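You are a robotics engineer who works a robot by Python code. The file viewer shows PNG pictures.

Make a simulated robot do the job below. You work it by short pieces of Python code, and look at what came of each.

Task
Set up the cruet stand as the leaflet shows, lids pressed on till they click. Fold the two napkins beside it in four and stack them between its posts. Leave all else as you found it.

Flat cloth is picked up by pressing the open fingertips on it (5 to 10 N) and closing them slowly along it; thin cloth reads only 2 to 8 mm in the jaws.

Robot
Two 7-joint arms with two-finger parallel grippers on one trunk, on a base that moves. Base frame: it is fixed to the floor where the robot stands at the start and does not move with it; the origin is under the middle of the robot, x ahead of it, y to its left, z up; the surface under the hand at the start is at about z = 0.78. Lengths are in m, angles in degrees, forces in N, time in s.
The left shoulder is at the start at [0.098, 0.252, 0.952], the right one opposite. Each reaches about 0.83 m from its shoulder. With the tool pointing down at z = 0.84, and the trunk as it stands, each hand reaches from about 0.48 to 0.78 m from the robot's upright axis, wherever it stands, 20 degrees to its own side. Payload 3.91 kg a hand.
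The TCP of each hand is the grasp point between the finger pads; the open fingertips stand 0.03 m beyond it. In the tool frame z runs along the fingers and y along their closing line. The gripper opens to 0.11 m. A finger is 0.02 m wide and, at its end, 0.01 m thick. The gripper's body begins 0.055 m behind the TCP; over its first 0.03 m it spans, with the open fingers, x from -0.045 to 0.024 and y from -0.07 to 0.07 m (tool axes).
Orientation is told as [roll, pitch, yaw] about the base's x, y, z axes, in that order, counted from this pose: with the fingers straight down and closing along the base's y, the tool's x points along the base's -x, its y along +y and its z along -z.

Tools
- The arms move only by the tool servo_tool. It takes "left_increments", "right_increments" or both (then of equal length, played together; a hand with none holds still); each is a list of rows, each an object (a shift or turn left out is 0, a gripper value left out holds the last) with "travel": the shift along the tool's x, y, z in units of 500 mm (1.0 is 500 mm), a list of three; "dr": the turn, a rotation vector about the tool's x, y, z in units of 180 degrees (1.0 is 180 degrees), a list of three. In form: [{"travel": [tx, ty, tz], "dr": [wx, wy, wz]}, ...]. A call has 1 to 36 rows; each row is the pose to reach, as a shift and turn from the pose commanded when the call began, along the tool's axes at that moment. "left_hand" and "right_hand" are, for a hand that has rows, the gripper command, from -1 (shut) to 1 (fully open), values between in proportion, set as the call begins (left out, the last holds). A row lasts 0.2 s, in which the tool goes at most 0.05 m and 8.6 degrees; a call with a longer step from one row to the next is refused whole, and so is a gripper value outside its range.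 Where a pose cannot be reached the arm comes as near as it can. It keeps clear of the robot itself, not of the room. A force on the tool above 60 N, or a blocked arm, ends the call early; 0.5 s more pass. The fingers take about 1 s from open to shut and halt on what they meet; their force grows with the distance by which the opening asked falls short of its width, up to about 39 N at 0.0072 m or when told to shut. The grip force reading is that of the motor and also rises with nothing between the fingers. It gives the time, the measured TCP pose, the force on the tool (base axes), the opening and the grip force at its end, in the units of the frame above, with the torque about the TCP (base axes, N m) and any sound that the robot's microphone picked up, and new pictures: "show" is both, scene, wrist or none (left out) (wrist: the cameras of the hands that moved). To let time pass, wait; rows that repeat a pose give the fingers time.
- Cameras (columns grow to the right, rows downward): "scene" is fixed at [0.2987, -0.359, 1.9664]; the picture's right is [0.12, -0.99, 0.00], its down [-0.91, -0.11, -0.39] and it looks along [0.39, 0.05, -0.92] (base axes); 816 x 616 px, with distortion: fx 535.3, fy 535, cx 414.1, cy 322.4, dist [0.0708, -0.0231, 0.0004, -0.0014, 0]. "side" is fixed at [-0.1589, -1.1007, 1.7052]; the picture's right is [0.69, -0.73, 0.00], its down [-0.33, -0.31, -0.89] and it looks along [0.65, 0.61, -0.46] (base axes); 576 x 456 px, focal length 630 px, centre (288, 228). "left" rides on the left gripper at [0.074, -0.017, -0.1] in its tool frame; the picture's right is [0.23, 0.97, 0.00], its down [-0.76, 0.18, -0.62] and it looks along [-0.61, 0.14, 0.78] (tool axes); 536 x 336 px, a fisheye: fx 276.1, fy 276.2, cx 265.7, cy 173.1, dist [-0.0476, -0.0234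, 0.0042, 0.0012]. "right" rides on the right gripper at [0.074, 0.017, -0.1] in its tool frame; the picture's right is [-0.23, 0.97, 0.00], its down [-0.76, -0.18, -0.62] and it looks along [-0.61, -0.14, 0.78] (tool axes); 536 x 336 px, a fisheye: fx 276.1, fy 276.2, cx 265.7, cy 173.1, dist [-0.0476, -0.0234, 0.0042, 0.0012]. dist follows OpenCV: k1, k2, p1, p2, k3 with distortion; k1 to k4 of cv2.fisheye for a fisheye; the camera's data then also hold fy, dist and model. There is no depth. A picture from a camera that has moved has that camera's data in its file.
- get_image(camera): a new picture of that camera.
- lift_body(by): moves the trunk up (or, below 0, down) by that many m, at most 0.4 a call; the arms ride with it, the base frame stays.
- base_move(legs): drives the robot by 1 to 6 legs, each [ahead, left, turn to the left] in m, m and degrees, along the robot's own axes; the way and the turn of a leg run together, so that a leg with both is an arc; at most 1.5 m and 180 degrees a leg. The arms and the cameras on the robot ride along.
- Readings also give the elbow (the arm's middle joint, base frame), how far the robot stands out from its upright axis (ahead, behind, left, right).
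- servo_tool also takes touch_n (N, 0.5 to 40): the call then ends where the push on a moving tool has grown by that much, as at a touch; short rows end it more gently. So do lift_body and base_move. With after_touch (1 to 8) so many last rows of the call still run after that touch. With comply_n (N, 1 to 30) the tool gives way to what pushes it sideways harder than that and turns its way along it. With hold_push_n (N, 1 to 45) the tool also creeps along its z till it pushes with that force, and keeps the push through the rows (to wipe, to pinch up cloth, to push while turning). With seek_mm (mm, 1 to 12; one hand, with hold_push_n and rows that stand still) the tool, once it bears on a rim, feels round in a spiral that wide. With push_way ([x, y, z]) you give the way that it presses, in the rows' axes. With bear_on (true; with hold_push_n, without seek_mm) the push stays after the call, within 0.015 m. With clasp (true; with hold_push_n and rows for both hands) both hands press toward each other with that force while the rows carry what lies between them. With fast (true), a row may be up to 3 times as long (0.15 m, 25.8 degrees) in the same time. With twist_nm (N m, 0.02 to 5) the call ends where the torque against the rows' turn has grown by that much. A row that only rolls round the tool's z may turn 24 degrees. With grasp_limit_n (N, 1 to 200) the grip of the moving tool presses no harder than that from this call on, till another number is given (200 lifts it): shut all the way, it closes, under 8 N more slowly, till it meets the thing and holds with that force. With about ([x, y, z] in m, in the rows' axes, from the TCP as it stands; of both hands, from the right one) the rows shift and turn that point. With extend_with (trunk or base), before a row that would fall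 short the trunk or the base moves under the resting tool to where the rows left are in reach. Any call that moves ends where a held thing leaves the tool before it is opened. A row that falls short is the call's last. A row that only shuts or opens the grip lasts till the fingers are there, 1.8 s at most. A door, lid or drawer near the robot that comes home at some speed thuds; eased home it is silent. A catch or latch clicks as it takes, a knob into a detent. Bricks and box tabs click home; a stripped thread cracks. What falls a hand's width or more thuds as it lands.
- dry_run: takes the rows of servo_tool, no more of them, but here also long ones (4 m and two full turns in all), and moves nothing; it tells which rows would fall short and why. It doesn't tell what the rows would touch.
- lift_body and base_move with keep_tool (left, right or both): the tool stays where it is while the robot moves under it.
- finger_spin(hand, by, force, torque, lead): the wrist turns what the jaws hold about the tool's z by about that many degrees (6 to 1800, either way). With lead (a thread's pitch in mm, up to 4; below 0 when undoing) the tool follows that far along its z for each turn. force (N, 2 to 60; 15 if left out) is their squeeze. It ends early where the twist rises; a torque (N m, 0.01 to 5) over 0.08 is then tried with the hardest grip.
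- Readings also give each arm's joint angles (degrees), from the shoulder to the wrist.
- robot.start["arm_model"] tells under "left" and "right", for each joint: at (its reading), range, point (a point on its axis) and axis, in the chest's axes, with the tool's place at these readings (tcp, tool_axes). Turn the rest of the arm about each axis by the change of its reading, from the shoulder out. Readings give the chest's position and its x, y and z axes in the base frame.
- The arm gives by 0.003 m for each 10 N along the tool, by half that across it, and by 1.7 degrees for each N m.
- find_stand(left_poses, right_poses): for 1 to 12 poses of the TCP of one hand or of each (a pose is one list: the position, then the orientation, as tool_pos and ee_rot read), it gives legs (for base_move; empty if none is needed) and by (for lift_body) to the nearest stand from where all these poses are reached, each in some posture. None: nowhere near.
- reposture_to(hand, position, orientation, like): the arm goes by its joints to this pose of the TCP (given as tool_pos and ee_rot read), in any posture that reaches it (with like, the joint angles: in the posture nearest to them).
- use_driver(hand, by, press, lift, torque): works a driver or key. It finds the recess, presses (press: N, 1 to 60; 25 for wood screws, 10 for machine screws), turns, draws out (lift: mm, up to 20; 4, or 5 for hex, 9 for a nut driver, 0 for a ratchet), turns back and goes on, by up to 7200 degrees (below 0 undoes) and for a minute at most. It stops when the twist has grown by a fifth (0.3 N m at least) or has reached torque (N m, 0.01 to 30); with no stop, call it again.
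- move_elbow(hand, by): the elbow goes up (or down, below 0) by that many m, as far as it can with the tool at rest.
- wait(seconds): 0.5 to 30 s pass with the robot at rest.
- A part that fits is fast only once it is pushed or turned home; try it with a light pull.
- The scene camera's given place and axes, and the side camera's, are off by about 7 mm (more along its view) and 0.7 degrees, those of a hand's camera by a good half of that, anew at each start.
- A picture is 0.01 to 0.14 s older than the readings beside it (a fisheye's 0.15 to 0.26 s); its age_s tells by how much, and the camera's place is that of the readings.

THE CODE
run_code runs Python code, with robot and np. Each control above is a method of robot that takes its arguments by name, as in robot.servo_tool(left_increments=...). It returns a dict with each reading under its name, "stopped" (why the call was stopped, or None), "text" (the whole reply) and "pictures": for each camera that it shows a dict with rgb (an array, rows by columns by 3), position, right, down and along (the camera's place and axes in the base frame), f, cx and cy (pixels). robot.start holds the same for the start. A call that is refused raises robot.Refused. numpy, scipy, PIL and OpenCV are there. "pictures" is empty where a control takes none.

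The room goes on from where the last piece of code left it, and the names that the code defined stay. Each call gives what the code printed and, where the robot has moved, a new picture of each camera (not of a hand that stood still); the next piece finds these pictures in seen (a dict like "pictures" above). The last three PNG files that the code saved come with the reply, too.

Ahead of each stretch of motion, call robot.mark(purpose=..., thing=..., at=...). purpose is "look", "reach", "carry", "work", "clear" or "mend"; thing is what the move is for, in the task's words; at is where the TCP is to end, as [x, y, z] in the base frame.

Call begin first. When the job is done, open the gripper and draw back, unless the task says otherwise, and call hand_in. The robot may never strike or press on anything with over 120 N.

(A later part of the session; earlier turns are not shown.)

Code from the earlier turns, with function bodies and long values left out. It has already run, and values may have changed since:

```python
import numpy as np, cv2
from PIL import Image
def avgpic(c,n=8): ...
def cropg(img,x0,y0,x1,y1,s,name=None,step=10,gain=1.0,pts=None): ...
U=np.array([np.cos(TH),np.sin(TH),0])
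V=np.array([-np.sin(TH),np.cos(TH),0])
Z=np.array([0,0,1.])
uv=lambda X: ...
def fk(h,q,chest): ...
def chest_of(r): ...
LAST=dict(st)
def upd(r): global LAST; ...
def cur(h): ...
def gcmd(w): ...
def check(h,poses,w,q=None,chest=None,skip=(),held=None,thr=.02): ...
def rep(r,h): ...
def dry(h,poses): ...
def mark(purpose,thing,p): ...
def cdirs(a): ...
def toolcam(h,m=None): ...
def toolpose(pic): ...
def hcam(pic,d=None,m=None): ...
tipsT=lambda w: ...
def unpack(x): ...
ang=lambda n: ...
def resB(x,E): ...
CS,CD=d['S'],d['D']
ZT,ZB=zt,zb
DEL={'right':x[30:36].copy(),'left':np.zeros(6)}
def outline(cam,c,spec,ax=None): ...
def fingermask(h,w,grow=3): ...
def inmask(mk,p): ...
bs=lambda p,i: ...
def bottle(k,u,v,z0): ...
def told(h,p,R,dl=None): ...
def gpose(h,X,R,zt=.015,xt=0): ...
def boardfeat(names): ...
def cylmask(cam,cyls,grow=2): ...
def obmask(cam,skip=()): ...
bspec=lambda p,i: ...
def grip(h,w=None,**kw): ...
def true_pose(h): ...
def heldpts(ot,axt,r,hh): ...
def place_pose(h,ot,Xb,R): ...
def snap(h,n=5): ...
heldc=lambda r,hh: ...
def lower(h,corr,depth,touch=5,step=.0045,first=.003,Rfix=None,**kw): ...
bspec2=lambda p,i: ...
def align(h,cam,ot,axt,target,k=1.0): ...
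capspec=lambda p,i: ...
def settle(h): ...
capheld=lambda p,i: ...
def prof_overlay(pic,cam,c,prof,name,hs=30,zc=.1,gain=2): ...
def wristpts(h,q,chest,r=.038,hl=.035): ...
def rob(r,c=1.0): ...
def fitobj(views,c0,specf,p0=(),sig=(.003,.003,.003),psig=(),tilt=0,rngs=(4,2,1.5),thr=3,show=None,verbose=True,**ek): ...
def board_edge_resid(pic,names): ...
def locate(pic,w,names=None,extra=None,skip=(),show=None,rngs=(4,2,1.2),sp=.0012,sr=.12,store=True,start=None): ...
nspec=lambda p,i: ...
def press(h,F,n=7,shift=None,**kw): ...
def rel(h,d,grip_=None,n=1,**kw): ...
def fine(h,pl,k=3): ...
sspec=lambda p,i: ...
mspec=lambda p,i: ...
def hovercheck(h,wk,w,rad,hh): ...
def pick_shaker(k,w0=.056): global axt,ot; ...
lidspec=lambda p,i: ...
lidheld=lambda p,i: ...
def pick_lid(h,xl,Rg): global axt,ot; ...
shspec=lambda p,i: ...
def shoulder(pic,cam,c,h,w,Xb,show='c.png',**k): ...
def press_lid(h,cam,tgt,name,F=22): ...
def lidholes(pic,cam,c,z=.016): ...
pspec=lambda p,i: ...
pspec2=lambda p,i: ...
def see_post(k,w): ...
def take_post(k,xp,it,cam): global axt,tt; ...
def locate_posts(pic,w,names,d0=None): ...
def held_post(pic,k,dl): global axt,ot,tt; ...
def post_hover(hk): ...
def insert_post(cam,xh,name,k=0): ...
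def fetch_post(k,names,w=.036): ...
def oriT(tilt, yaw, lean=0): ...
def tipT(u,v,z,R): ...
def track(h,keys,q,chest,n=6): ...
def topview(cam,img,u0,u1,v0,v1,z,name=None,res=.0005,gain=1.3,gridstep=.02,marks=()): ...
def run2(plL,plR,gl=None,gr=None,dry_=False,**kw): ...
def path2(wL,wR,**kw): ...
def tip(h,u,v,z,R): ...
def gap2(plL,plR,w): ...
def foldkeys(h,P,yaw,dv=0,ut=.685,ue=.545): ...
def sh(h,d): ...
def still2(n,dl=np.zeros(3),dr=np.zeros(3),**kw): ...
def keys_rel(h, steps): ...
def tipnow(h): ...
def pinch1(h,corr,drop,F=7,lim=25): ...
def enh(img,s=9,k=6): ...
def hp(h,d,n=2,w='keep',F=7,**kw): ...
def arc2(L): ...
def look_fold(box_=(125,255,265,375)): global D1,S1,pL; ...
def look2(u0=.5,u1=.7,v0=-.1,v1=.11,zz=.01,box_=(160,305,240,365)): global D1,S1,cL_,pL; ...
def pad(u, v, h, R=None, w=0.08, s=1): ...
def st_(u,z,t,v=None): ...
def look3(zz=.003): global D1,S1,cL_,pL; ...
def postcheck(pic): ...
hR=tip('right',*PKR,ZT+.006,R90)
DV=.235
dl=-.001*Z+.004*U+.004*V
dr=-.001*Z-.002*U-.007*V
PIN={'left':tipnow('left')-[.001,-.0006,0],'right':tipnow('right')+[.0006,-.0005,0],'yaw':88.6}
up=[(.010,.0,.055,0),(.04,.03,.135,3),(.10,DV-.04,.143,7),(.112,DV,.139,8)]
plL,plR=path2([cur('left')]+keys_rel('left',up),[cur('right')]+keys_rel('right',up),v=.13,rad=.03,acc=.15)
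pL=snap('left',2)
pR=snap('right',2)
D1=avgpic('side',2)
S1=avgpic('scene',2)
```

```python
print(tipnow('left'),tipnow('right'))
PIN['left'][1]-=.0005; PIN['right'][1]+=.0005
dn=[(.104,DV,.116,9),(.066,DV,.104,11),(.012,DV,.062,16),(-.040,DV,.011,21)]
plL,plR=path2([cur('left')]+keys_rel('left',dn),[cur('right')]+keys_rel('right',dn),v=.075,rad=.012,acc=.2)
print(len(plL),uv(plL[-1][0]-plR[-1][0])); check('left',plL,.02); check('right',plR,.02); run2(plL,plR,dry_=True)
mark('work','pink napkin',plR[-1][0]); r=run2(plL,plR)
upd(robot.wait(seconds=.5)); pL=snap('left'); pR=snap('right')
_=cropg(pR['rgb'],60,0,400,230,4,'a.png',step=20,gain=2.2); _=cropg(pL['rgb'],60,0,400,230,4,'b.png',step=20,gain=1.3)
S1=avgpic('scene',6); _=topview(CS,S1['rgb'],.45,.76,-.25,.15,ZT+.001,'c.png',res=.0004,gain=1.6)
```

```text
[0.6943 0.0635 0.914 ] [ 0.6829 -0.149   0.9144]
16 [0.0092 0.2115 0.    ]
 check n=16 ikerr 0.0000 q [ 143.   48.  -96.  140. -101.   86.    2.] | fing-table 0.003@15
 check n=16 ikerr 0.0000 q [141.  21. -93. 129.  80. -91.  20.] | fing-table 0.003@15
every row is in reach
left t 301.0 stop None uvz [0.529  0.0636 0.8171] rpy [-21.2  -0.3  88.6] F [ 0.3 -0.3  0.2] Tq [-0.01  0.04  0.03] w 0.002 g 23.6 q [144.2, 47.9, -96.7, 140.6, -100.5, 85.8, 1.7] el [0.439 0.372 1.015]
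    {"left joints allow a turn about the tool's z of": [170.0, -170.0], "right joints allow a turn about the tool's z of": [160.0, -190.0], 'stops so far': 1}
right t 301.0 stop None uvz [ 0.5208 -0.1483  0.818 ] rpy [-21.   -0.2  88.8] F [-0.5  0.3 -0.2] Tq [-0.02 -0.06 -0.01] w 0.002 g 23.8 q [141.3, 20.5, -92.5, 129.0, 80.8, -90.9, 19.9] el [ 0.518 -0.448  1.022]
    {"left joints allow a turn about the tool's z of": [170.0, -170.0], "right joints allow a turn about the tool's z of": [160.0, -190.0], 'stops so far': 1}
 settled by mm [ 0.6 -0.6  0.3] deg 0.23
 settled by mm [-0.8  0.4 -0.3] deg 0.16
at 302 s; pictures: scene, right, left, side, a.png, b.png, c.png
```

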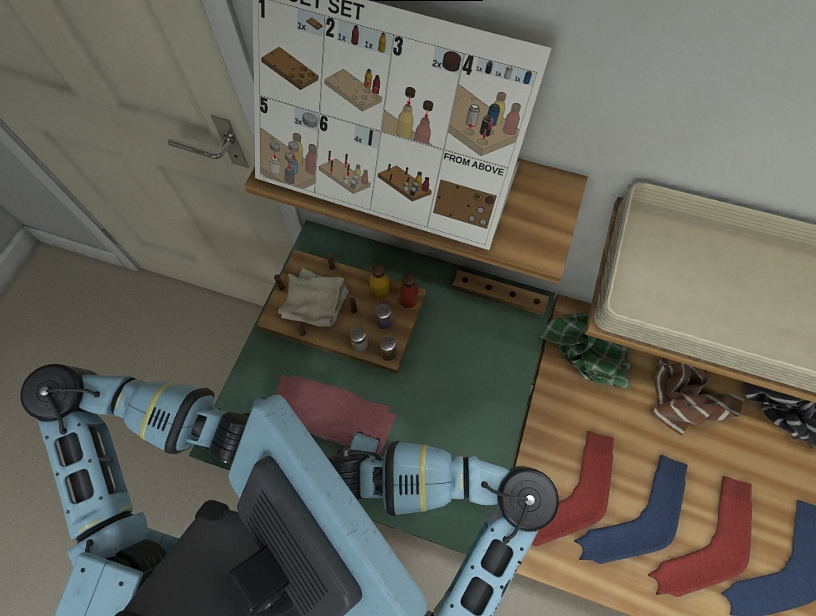

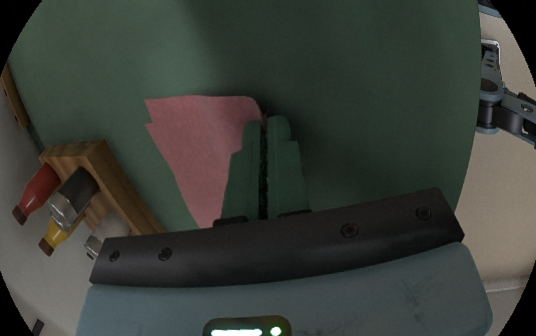

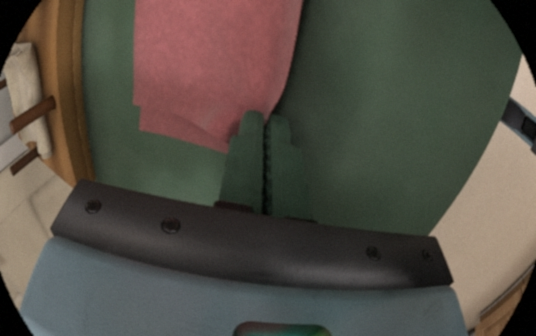

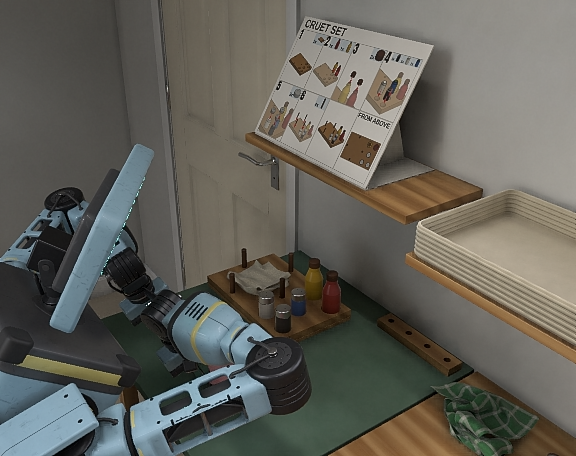

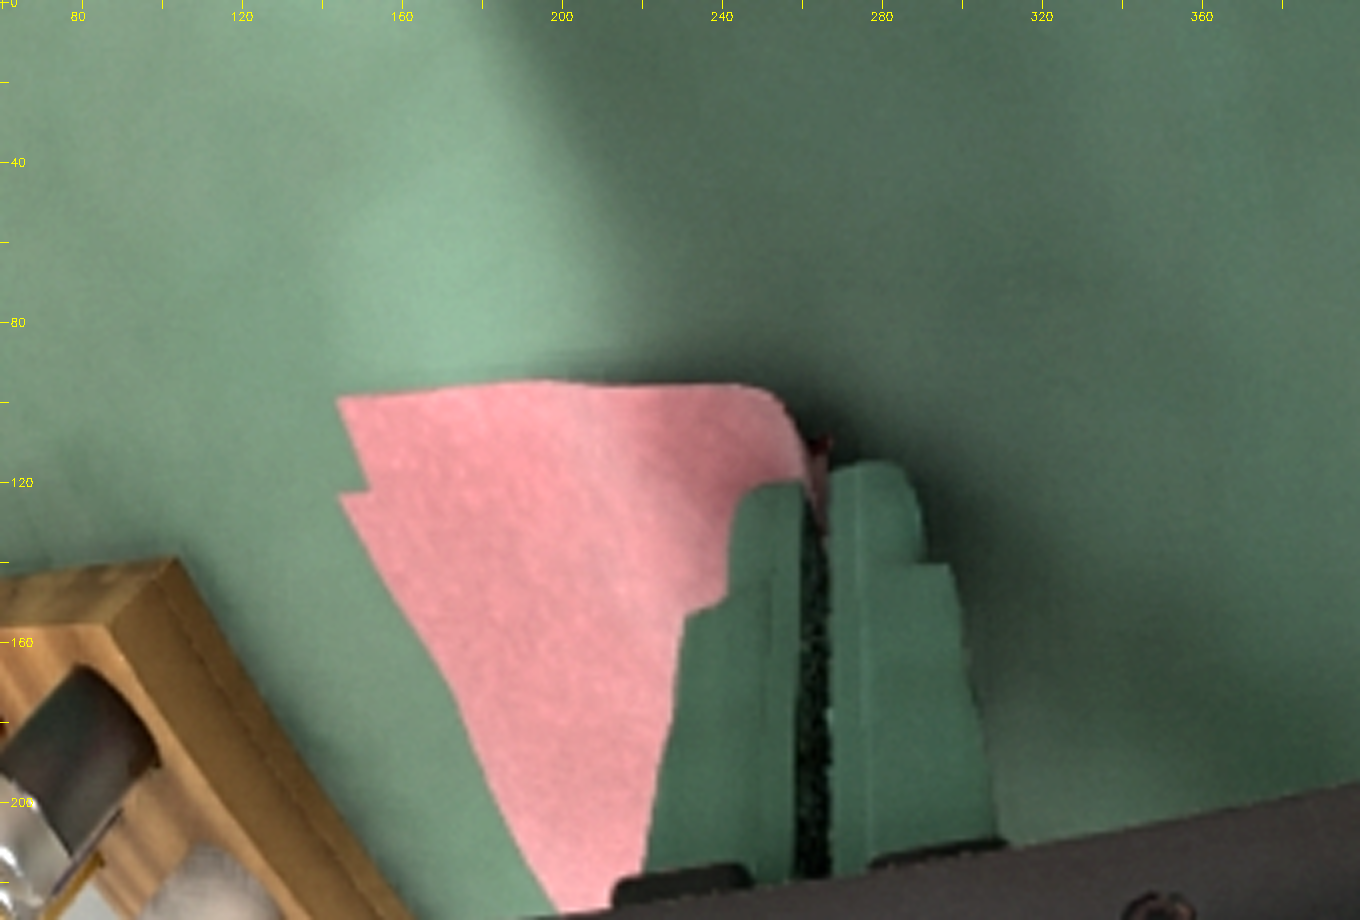

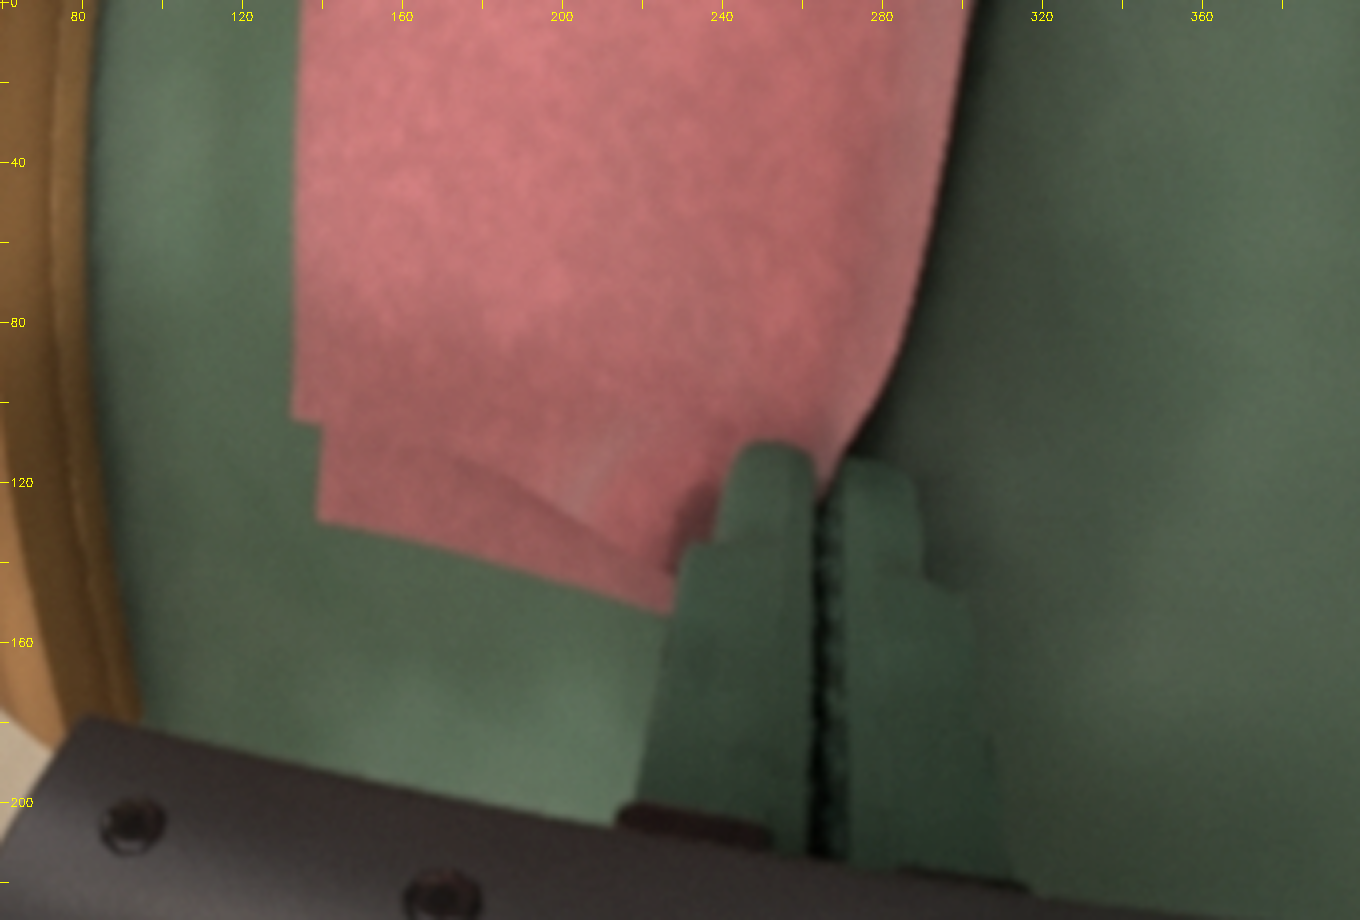

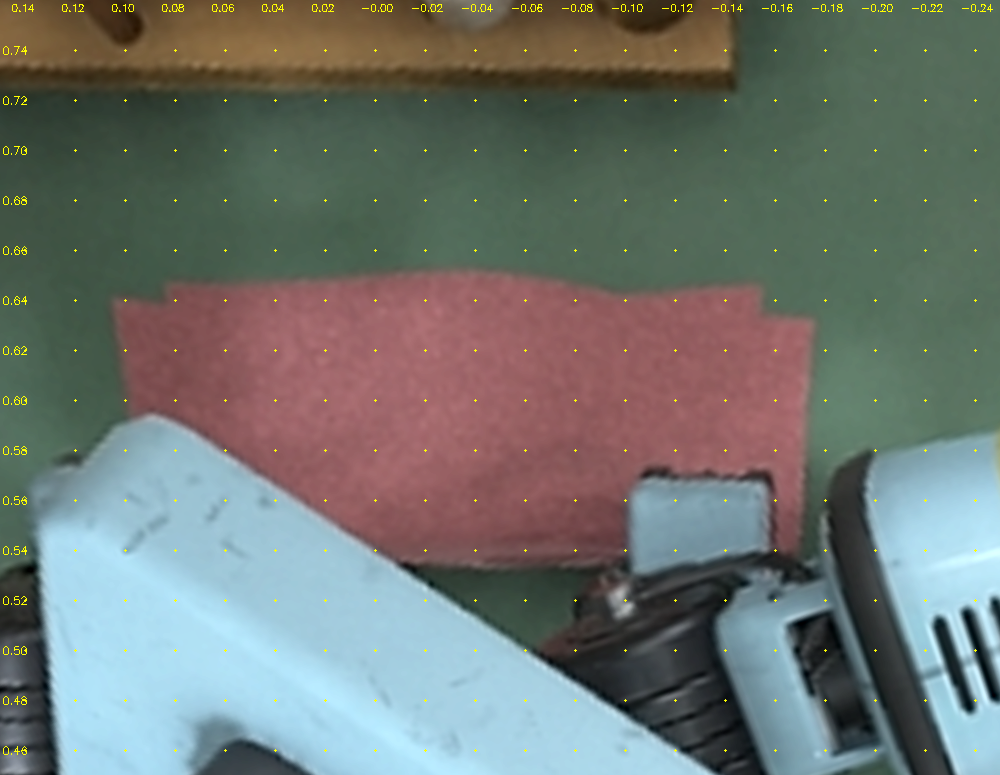

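```python
mark('clear','pink napkin',cur('right')[0]-.025*U+.012*Z)
r=still2(1,left_hand=gcmd(.02),right_hand=gcmd(.02))
off=[(-.053,DV,.012,14),(-.062,DV,.024,8)]
sL,sR=path2([cur('left')]+keys_rel('left',off),[cur('right')]+keys_rel('right',off),v=.06,rad=.008,acc=.3); check('left',sL,.02); check('right',sR,.02)
r=run2(sL,sR); pL=snap('left'); pR=snap('right'); S1=avgpic('scene',6)
_=topview(CS,S1['rgb'],.45,.76,-.25,.15,ZT+.001,'c.png',res=.0004,gain=1.6)
_=topview(hcam(pL),pL['rgb'],.48,.70,-.06,.14,ZT+.002,'a.png',res=.0003,gain=1.3,gridstep=.01); _=topview(hcam(pR,DEL['right']),pR['rgb'],.48,.70,-.22,-.02,ZT+.002,'b.png',res=.0003,gain=2,gridstep=.01)
```

```text
left t 302.1 stop None uvz [0.5293 0.0638 0.8175] rpy [-21.1  -0.3  88.6] F [ 0.1 -0.5 -0.2] Tq [ 0.04 -0.    0.04] w 0.0198 g 0.1 q [144.2, 48.0, -96.7, 140.5, -100.4, 85.8, 1.6] el [0.438 0.372 1.015]
    {'left_mean force': [0.13, -0.39, 0.03], 'right_mean force': [-0.52, 0.39, -0.21], "left joints allow a turn about the tool's z of": [170.0, -170.0], "right joints allow a turn about the tool's z of": [160.0, -190.0], 'stops so far': 1}
right t 302.1 stop None uvz [ 0.5209 -0.1485  0.8181] rpy [-21.2  -0.3  88.8] F [-0.6  0.4 -0.3] Tq [-0.04 -0.11 -0.02] w 0.0201 g 0.0 q [141.3, 20.6, -92.6, 129.2, 80.5, -90.8, 20.0] el [ 0.518 -0.448  1.022]
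    {'left_mean force': [0.13, -0.39, 0.03], 'right_mean force': [-0.52, 0.39, -0.21], "left joints allow a turn about the tool's z of": [170.0, -170.0], "right joints allow a turn about the tool's z of": [160.0, -190.0], 'stops so far': 1}
 check n=8 ikerr 0.0001 q [146.  47. -94. 134. -83.  88.  -5.] | fing-table 0.003@0
 check n=8 ikerr 0.0000 q [140.  22. -88. 124.  95. -91.  14.] | fing-table 0.004@0
left t 304.1 stop None uvz [0.5133 0.0634 0.8328] rpy [-8.3 -0.2 88.5] F [-0.3 -0.1 -0.5] Tq [-0.01 -0.05  0.01] w 0.0198 g 0.1 q [145.0, 47.3, -93.0, 134.7, -83.9, 88.2, -4.5] el [0.44  0.369 1.02 ]
    {"left joints allow a turn about the tool's z of": [160.0, -180.0], "right joints allow a turn about the tool's z of": [160.0, -180.0], 'stops so far': 1}
right t 304.1 stop None uvz [ 0.5045 -0.1484  0.8319] rpy [-8.2 -0.2 88.7] F [-0.2  0.4 -0.1] Tq [-0.04 -0.03 -0.01] w 0.0201 g 0.1 q [139.8, 21.8, -87.5, 124.3, 94.5, -91.3, 14.1] el [ 0.517 -0.456  1.016]
    {"left joints allow a turn about the tool's z of": [160.0, -180.0], "right joints allow a turn about the tool's z of": [160.0, -180.0], 'stops so far': 1}
 settled by mm [ 0.9 -0.4  0.2] deg 0.18
 settled by mm [-0.6 -0.   0.1] deg 0.14
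at 304 s; pictures: scene, right, left, side, c.png, a.png, b.png
```

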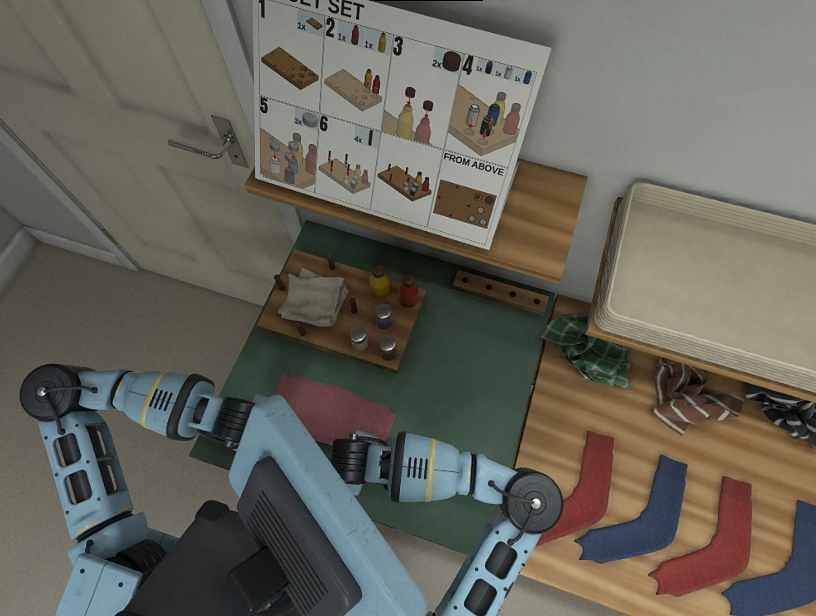

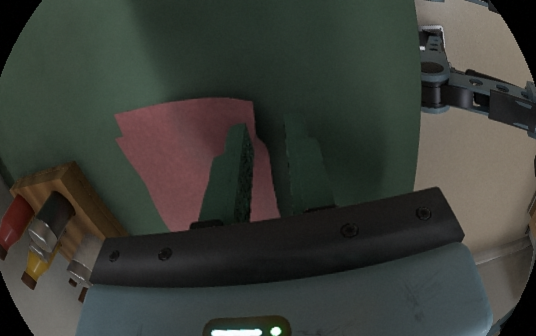

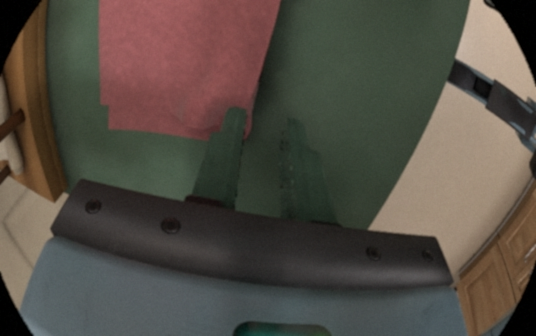

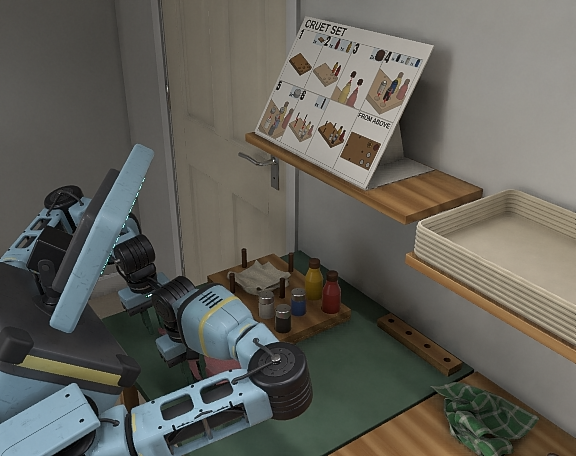

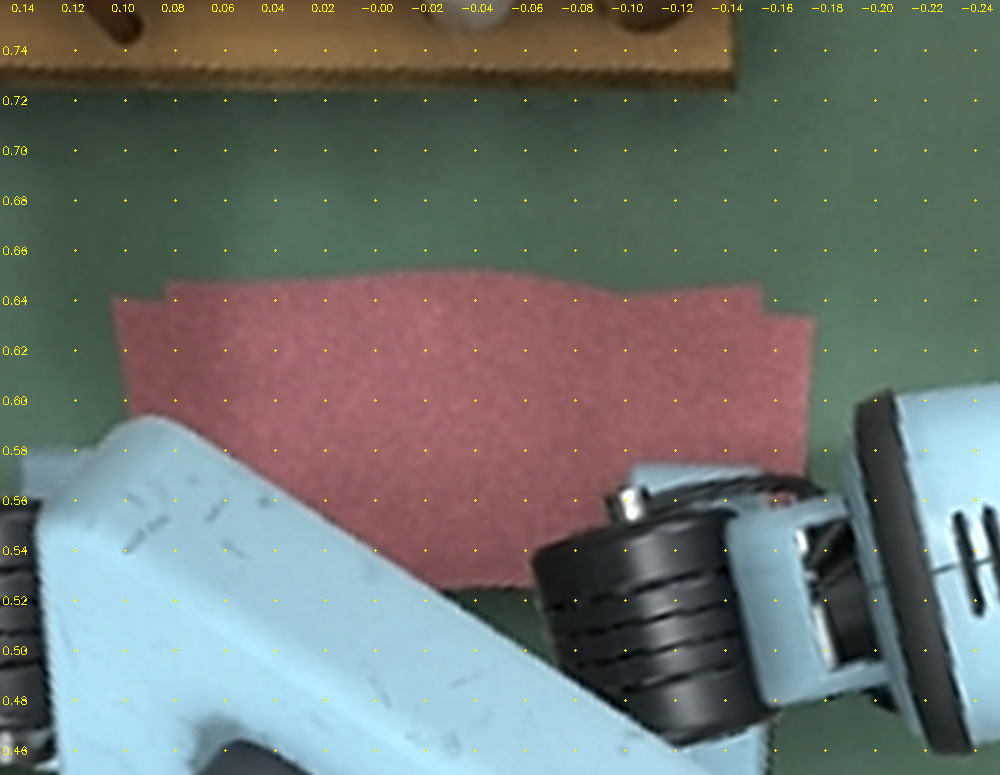

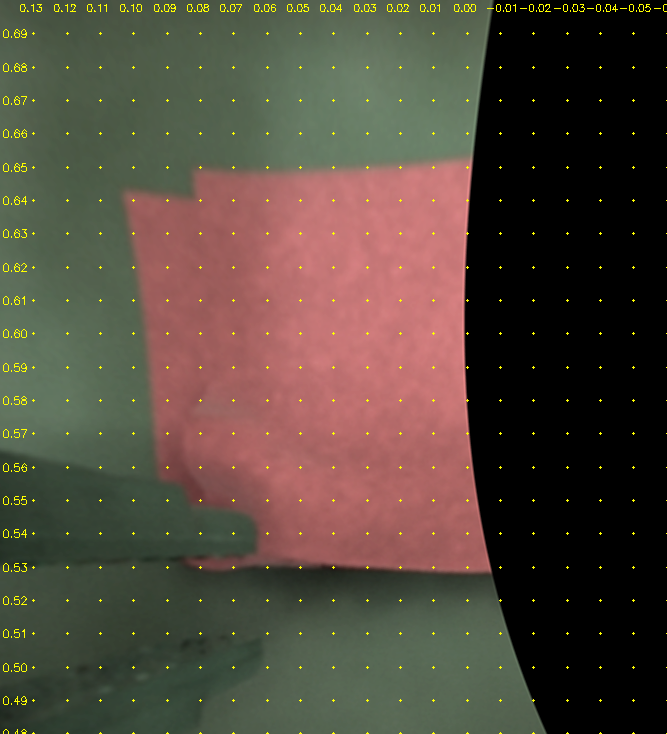

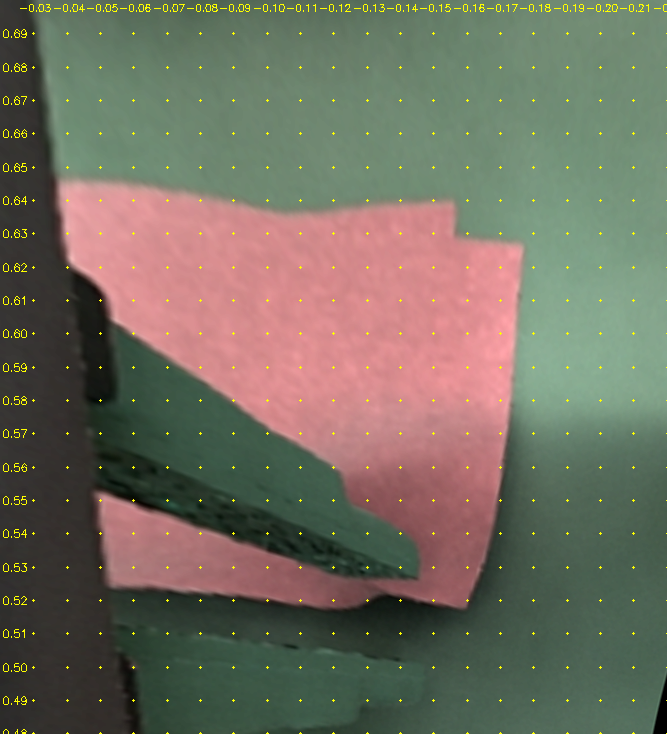

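```python
Rs=oriT(0,1); tg=tip('left',.588,.0815,ZT+.012,Rs)
wL=[cur('left'),tip('left',.53,.066,ZT+.05,oriT(4,75)),tip('left',.582,.08,ZT+.04,oriT(0,10)),tg]
wR=[cur('right'),tip('right',.51,-.19,ZT+.07,oriT(5,88)),tip('right',.56,-.48,ZT+.15,oriT(0,60))]
plL,plR=path2(wL,wR,v=.2,rad=.025,acc=.4); print(len(plL)); check('left',plL,.039); check('right',plR,.039); gap2(plL,plR,.039); run2(plL,plR,dry_=True)
mark('reach','pink napkin',tg[0]); r=run2(plL,plR,gcmd(.039),gcmd(.08))
upd(robot.wait(seconds=.5)); pL=snap('left',12); S1=avgpic('scene',6)
raw,us,vs=topview(hcam(pL),pL['rgb'],.50,.68,-.06,.15,ZT+.002,'a.png',res=.00025,gain=1.3,gridstep=.01); Image.fromarray(enh(raw,14,12)).save('b.png')
_=topview(CS,S1['rgb'],.48,.72,-.22,.14,ZT+.002,'c.png',res=.0003,gain=1.6,gridstep=.01)
```

```text
16
 check n=16 ikerr 0.0001 q [ 137.   45.  -90.  115.  -82.   93. -109.] | fing-table 0.012@15
 check n=16 ikerr 0.0000 q [ 152.   68.  -83.  108.  108. -114.  -15.] | 
 hands gap (np.float64(0.065), 'cam', 'body', 0)
every row is in reach
left t 307.8 stop None uvz [0.5874 0.0821 0.8207] rpy [0.1 0.1 1. ] F [ 0.2 -0.1  0.1] Tq [-0.02  0.03  0.01] w 0.0389 g 0.1 q [136.0, 45.1, -89.4, 115.0, -82.3, 93.4, -109.0] el [0.455 0.359 0.989]
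    {"left joints allow a turn about the tool's z of": [60.0, -280.0], "right joints allow a turn about the tool's z of": [190.0, -150.0], 'stops so far': 1}
right t 307.8 stop None uvz [ 0.5623 -0.4801  0.9604] rpy [-0.1  0.1 60.4] F [-0.   0.1  0.3] Tq [-0.02 -0.01  0.  ] w 0.0795 g 0.1 q [148.0, 67.1, -79.0, 107.6, 107.3, -115.1, -15.2] el [ 0.349 -0.655  1.013]
    {"left joints allow a turn about the tool's z of": [60.0, -280.0], "right joints allow a turn about the tool's z of": [190.0, -150.0], 'stops so far': 1}
 settled by mm [-0.3 -0.2  0.2] deg 0.16
at 308 s; pictures: scene, right, left, side, a.png, b.png, c.png
```

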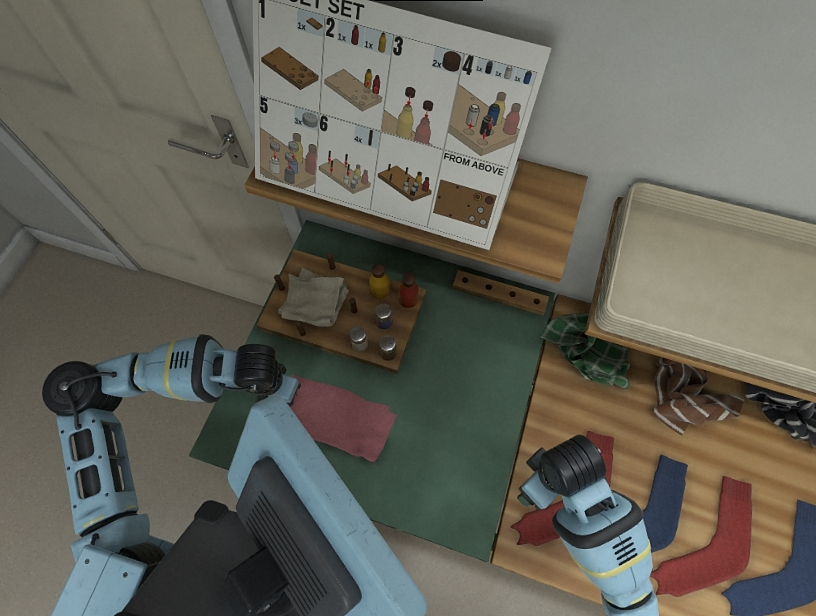

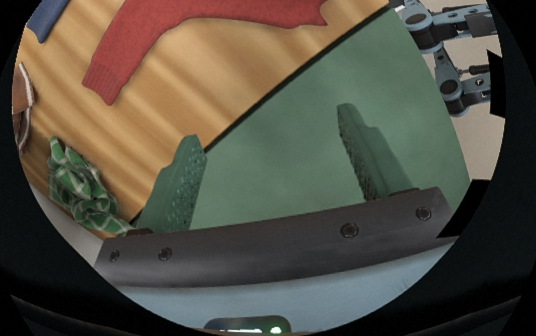

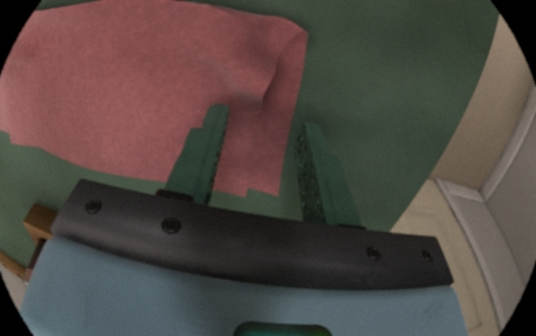

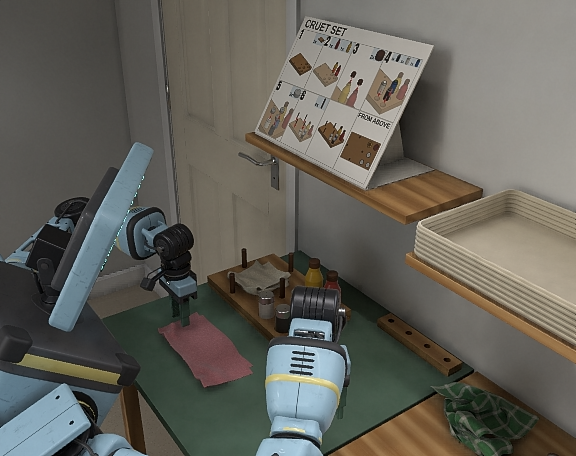

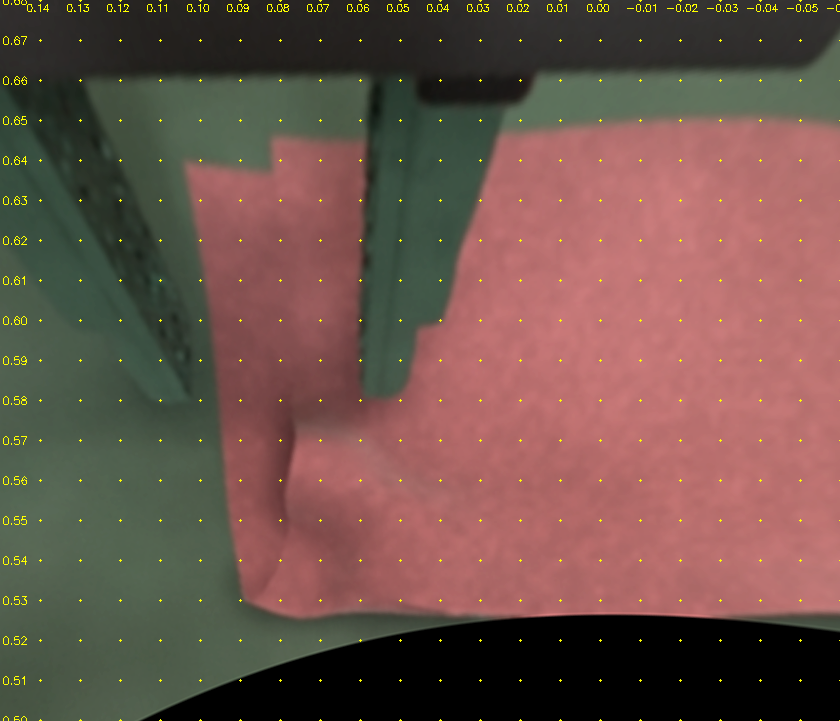

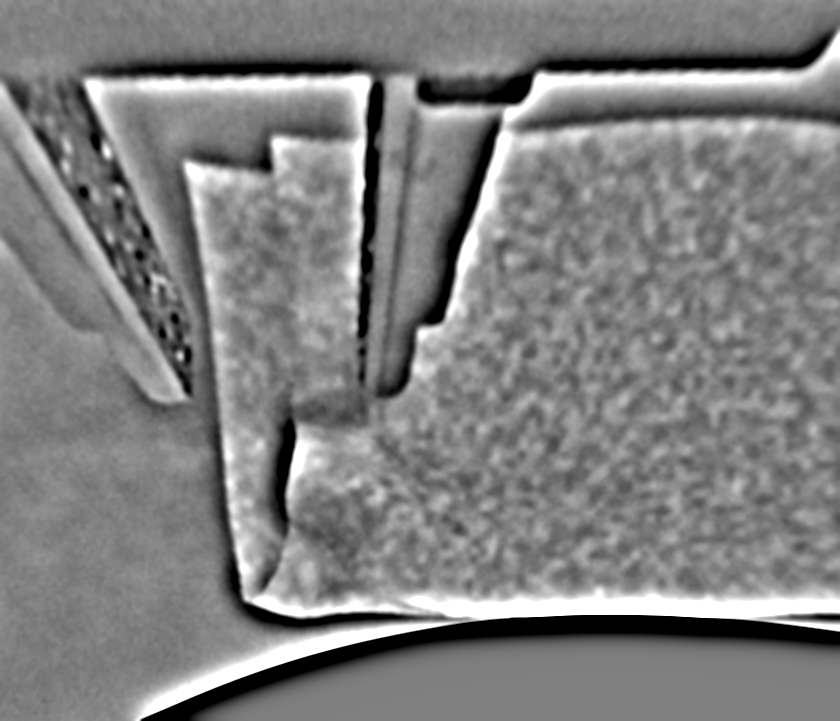

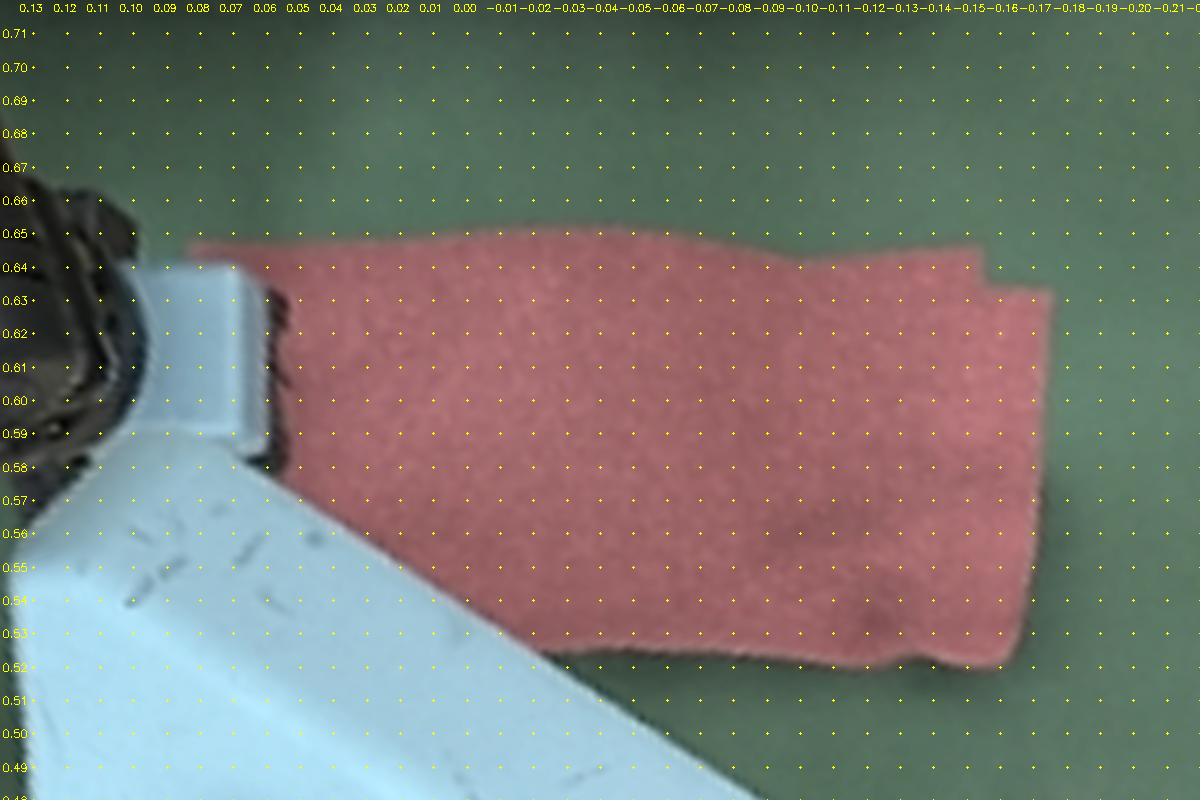

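```python
pR=snap('right',3); _=cropg(pR['rgb'],0,0,536,336,2,'a.png',step=0,gain=2.5)
D1=avgpic('side',4); _=cropg(D1['rgb'],240,270,400,456,5,'b.png',step=20,gain=1.3); _=cropg(S1['rgb'],490,410,700,616,5,'c.png',step=20,gain=1.3)
print(LAST['right_contact_force'],LAST['right_torque'],LAST['right_joint angles'])
q=np.array(LAST['right_joint angles']); p,R,pts,axs=fk('right',q,chest_of(LAST)); camp=p+R@np.array([.074,.017,-.1]); d=(pts[4]-pts[5])/np.linalg.norm(pts[4]-pts[5]); rel_=camp-pts[5]; print('cam along forearm',rel_@d,'radial',np.linalg.norm(rel_-(rel_@d)*d))
```

```text
[0.0, 0.1, 0.1] [-0.01, -0.01, 0.0] [148.0, 67.1, -79.0, 107.7, 107.3, -115.0, -15.2]
cam along forearm 0.10675030659166414 radial 0.04964130760863088
at 308 s; pictures: a.png, b.png, c.png
```

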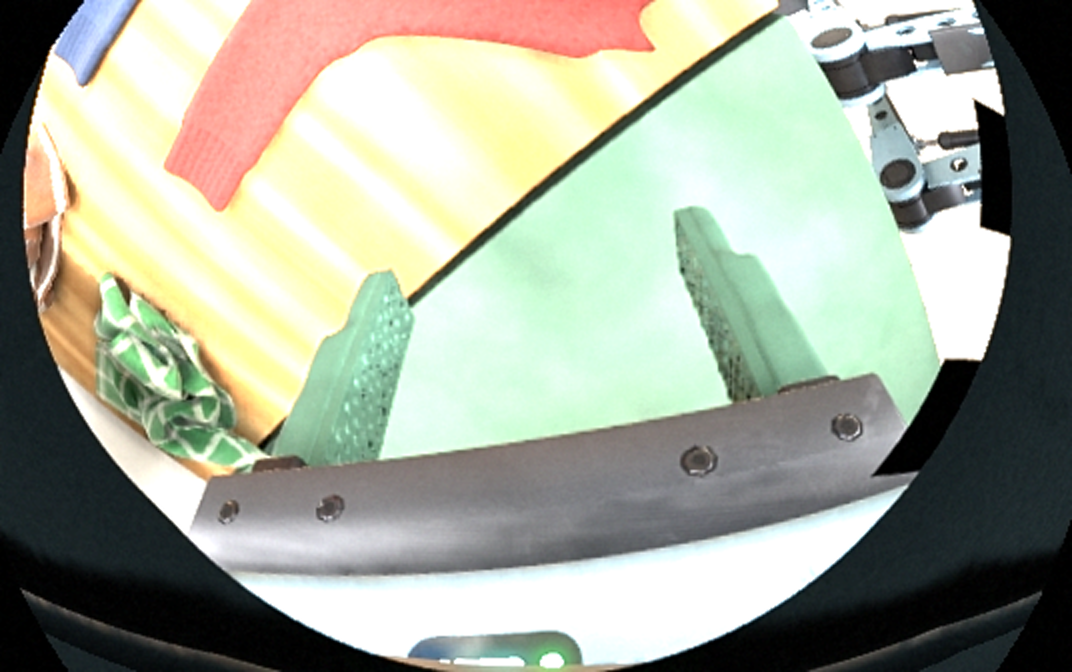

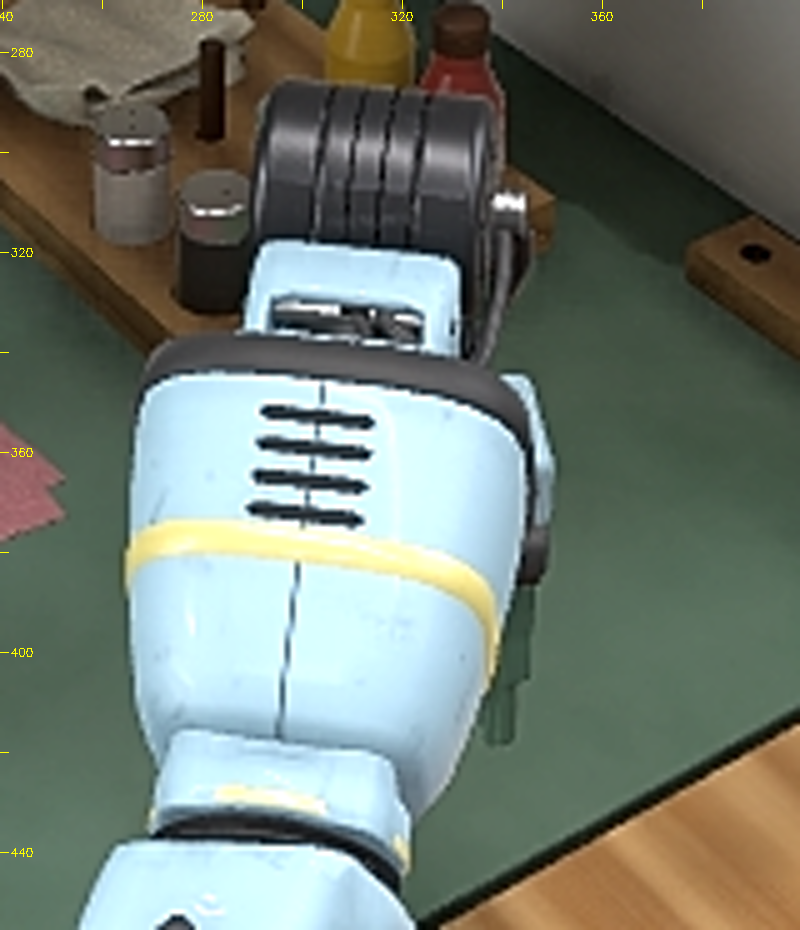

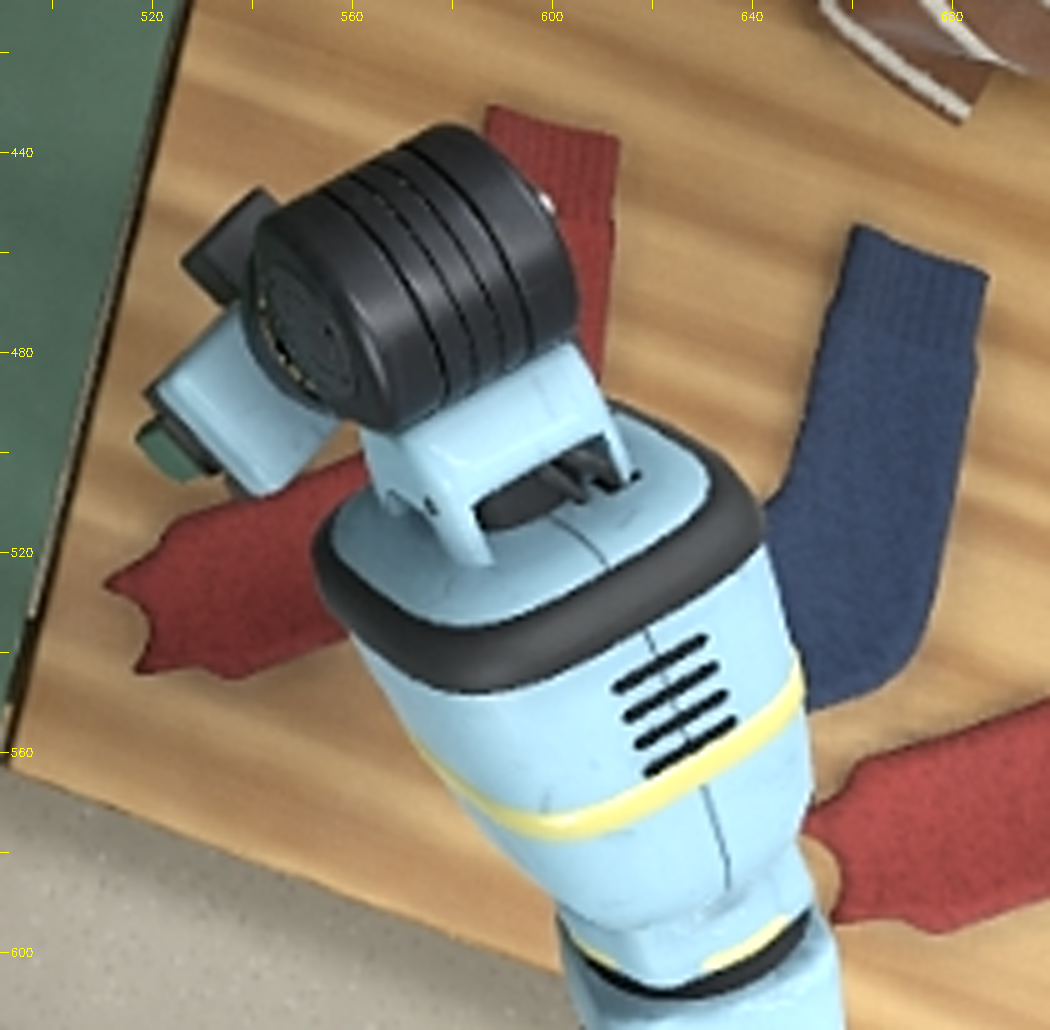

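```python
p0,Rc=cur('left'); Y=Rc[:,1].copy(); Y[2]=0
pr,Rr=cur('right'); R2=oriT(20,60); wr=pr-.19*Rr[:,2]; pr2=wr+.19*R2[:,2]
plL,plR=path2([(p0,Rc),(p0-.001*Y+.003*U-.008*Z,Rc)],[(pr,Rr),(pr2,R2)],v=.2,acc=.5); check('right',plR,.08); print(len(plL))
mark('reach','pink napkin',plL[-1][0]); r=run2(plL,plR)
r=hp('left',0*Y,4)
mark('work','pink napkin',cur('left')[0]-.012*Y)
r=hp('left',-.0065*Y,2,.021,grasp_limit_n=200); pL1=snap('left',5)
r=hp('left',-.0065*Y,3,None); pL=snap('left',6)
Image.fromarray(np.hstack([cropg(p['rgb'],170,0,380,230,4,step=20,gain=1.3) for p in(pL1,pL)])).save('a.png'); _=topview(hcam(pL),pL['rgb'],.50,.68,-.06,.15,ZT+.002,'b.png',res=.00025,gain=1.4,gridstep=.01)
D1=avgpic('side',8); _=cropg(D1['rgb'],150,300,265,395,11,'c.png',step=10,gain=1.7)
```

```text
check n=5 ikerr 0.0001 q [ 147.   67.  -78.  108.   93. -101.  -19.] | 
5
left t 309.6 stop None uvz [0.5903 0.0807 0.8126] rpy [0.2 0.1 1. ] F [-0.1 -0.1 -0.2] Tq [-0.01 -0.02  0.01] w 0.0389 g 0.0 q [135.2, 44.8, -89.7, 114.5, -83.3, 92.9, -109.2] el [0.457 0.358 0.985]
    {"left joints allow a turn about the tool's z of": [60.0, -280.0], "right joints allow a turn about the tool's z of": [190.0, -150.0], 'stops so far': 1}
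right t 309.6 stop None uvz [ 0.6267 -0.4797  0.9725] rpy [-17.5  -9.5  61.5] F [-0.2  0.3  0. ] Tq [-0.03 -0.03 -0.01] w 0.0795 g 0.0 q [148.3, 66.9, -79.1, 107.6, 93.1, -100.7, -19.0] el [ 0.35  -0.654  1.013]
    {"left joints allow a turn about the tool's z of": [60.0, -280.0], "right joints allow a turn about the tool's z of": [190.0, -150.0], 'stops so far': 1}
left t 310.7 stop None uvz [0.59   0.0809 0.8102] rpy [-0.1  0.   1. ] F [-0.6  0.9  6.9] Tq [-0.12 -0.07  0.02] w 0.0389 g 0.0 q [134.8, 45.0, -89.7, 114.7, -83.6, 92.5, -109.2] el [0.456 0.359 0.983]
    {'left_mean force': [-0.57, 0.82, 5.29], 'right_mean force': [-0.37, 0.22, -0.17], "left joints allow a turn about the tool's z of": [60.0, -280.0], 'stops so far': 1}
left t 311.4 stop None uvz [0.5909 0.0734 0.8101] rpy [-0.1  0.   0.9] F [-0.2 -1.8  7. ] Tq [-0.13  0.02  0.01] w 0.0191 g 1.7 q [134.7, 43.8, -89.6, 114.3, -83.6, 92.5, -108.5] el [0.46  0.353 0.983]
    {"left joints allow a turn about the tool's z of": [60.0, -280.0], 'stops so far': 1}
 settled by mm [-0.4  0.3  0.4] deg 0.18
left t 312.4 stop None uvz [0.5912 0.0691 0.8103] rpy [0.3 0.  1. ] F [-0.5  3.6  7.7] Tq [ 0.06 -0.02  0.03] w 0.0026 g 17.8 q [134.7, 42.8, -89.6, 113.9, -83.8, 92.8, -107.8] el [0.464 0.348 0.984]
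    {'left_mean force': [0.39, 3.37, 7.81], 'right_mean force': [-0.31, 0.14, -0.02], "left joints allow a turn about the tool's z of": [60.0, -280.0], 'stops so far': 1}
Traceback (most recent call last):
  File "code150", line 9, in <module>
    Image.fromarray(np.hstack([cropg(p['rgb'],170,0,380,230,4,step=20,gain=1.3) for p in(pL1,pL)])).save('a.png'); _=topview(hcam(pL),pL['rgb'],.50,.68,-.06,.15,ZT+.002,'b.png',res=.00025,gain=1.4,gridstep=.01)
                                                                                                                             ~~~~^^^^
  File "code19", line 34, in hcam
    tp,tR=toolpose(pic); c=toolcam(pic['hand'],m)
                           ~~~~~~~^^^^^^^^^^^^^^^
  File "code19", line 30, in toolcam
    return dict(position=NOM[h][0]+m[:3],right=Rc[0],down=Rc[1],along=Rc[2],f=276.1,fy=276.2,cx=265.7,cy=173.1,dist=R2['dist'],model='fisheye')
                                                                                                                    ~~^^^^^^^^
IndexError: only integers, slices (`:`), ellipsis (`...`), numpy.newaxis (`None`) and integer or boolean arrays are valid indices
at 312 s; pictures: scene, right, left, side, a.png
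```

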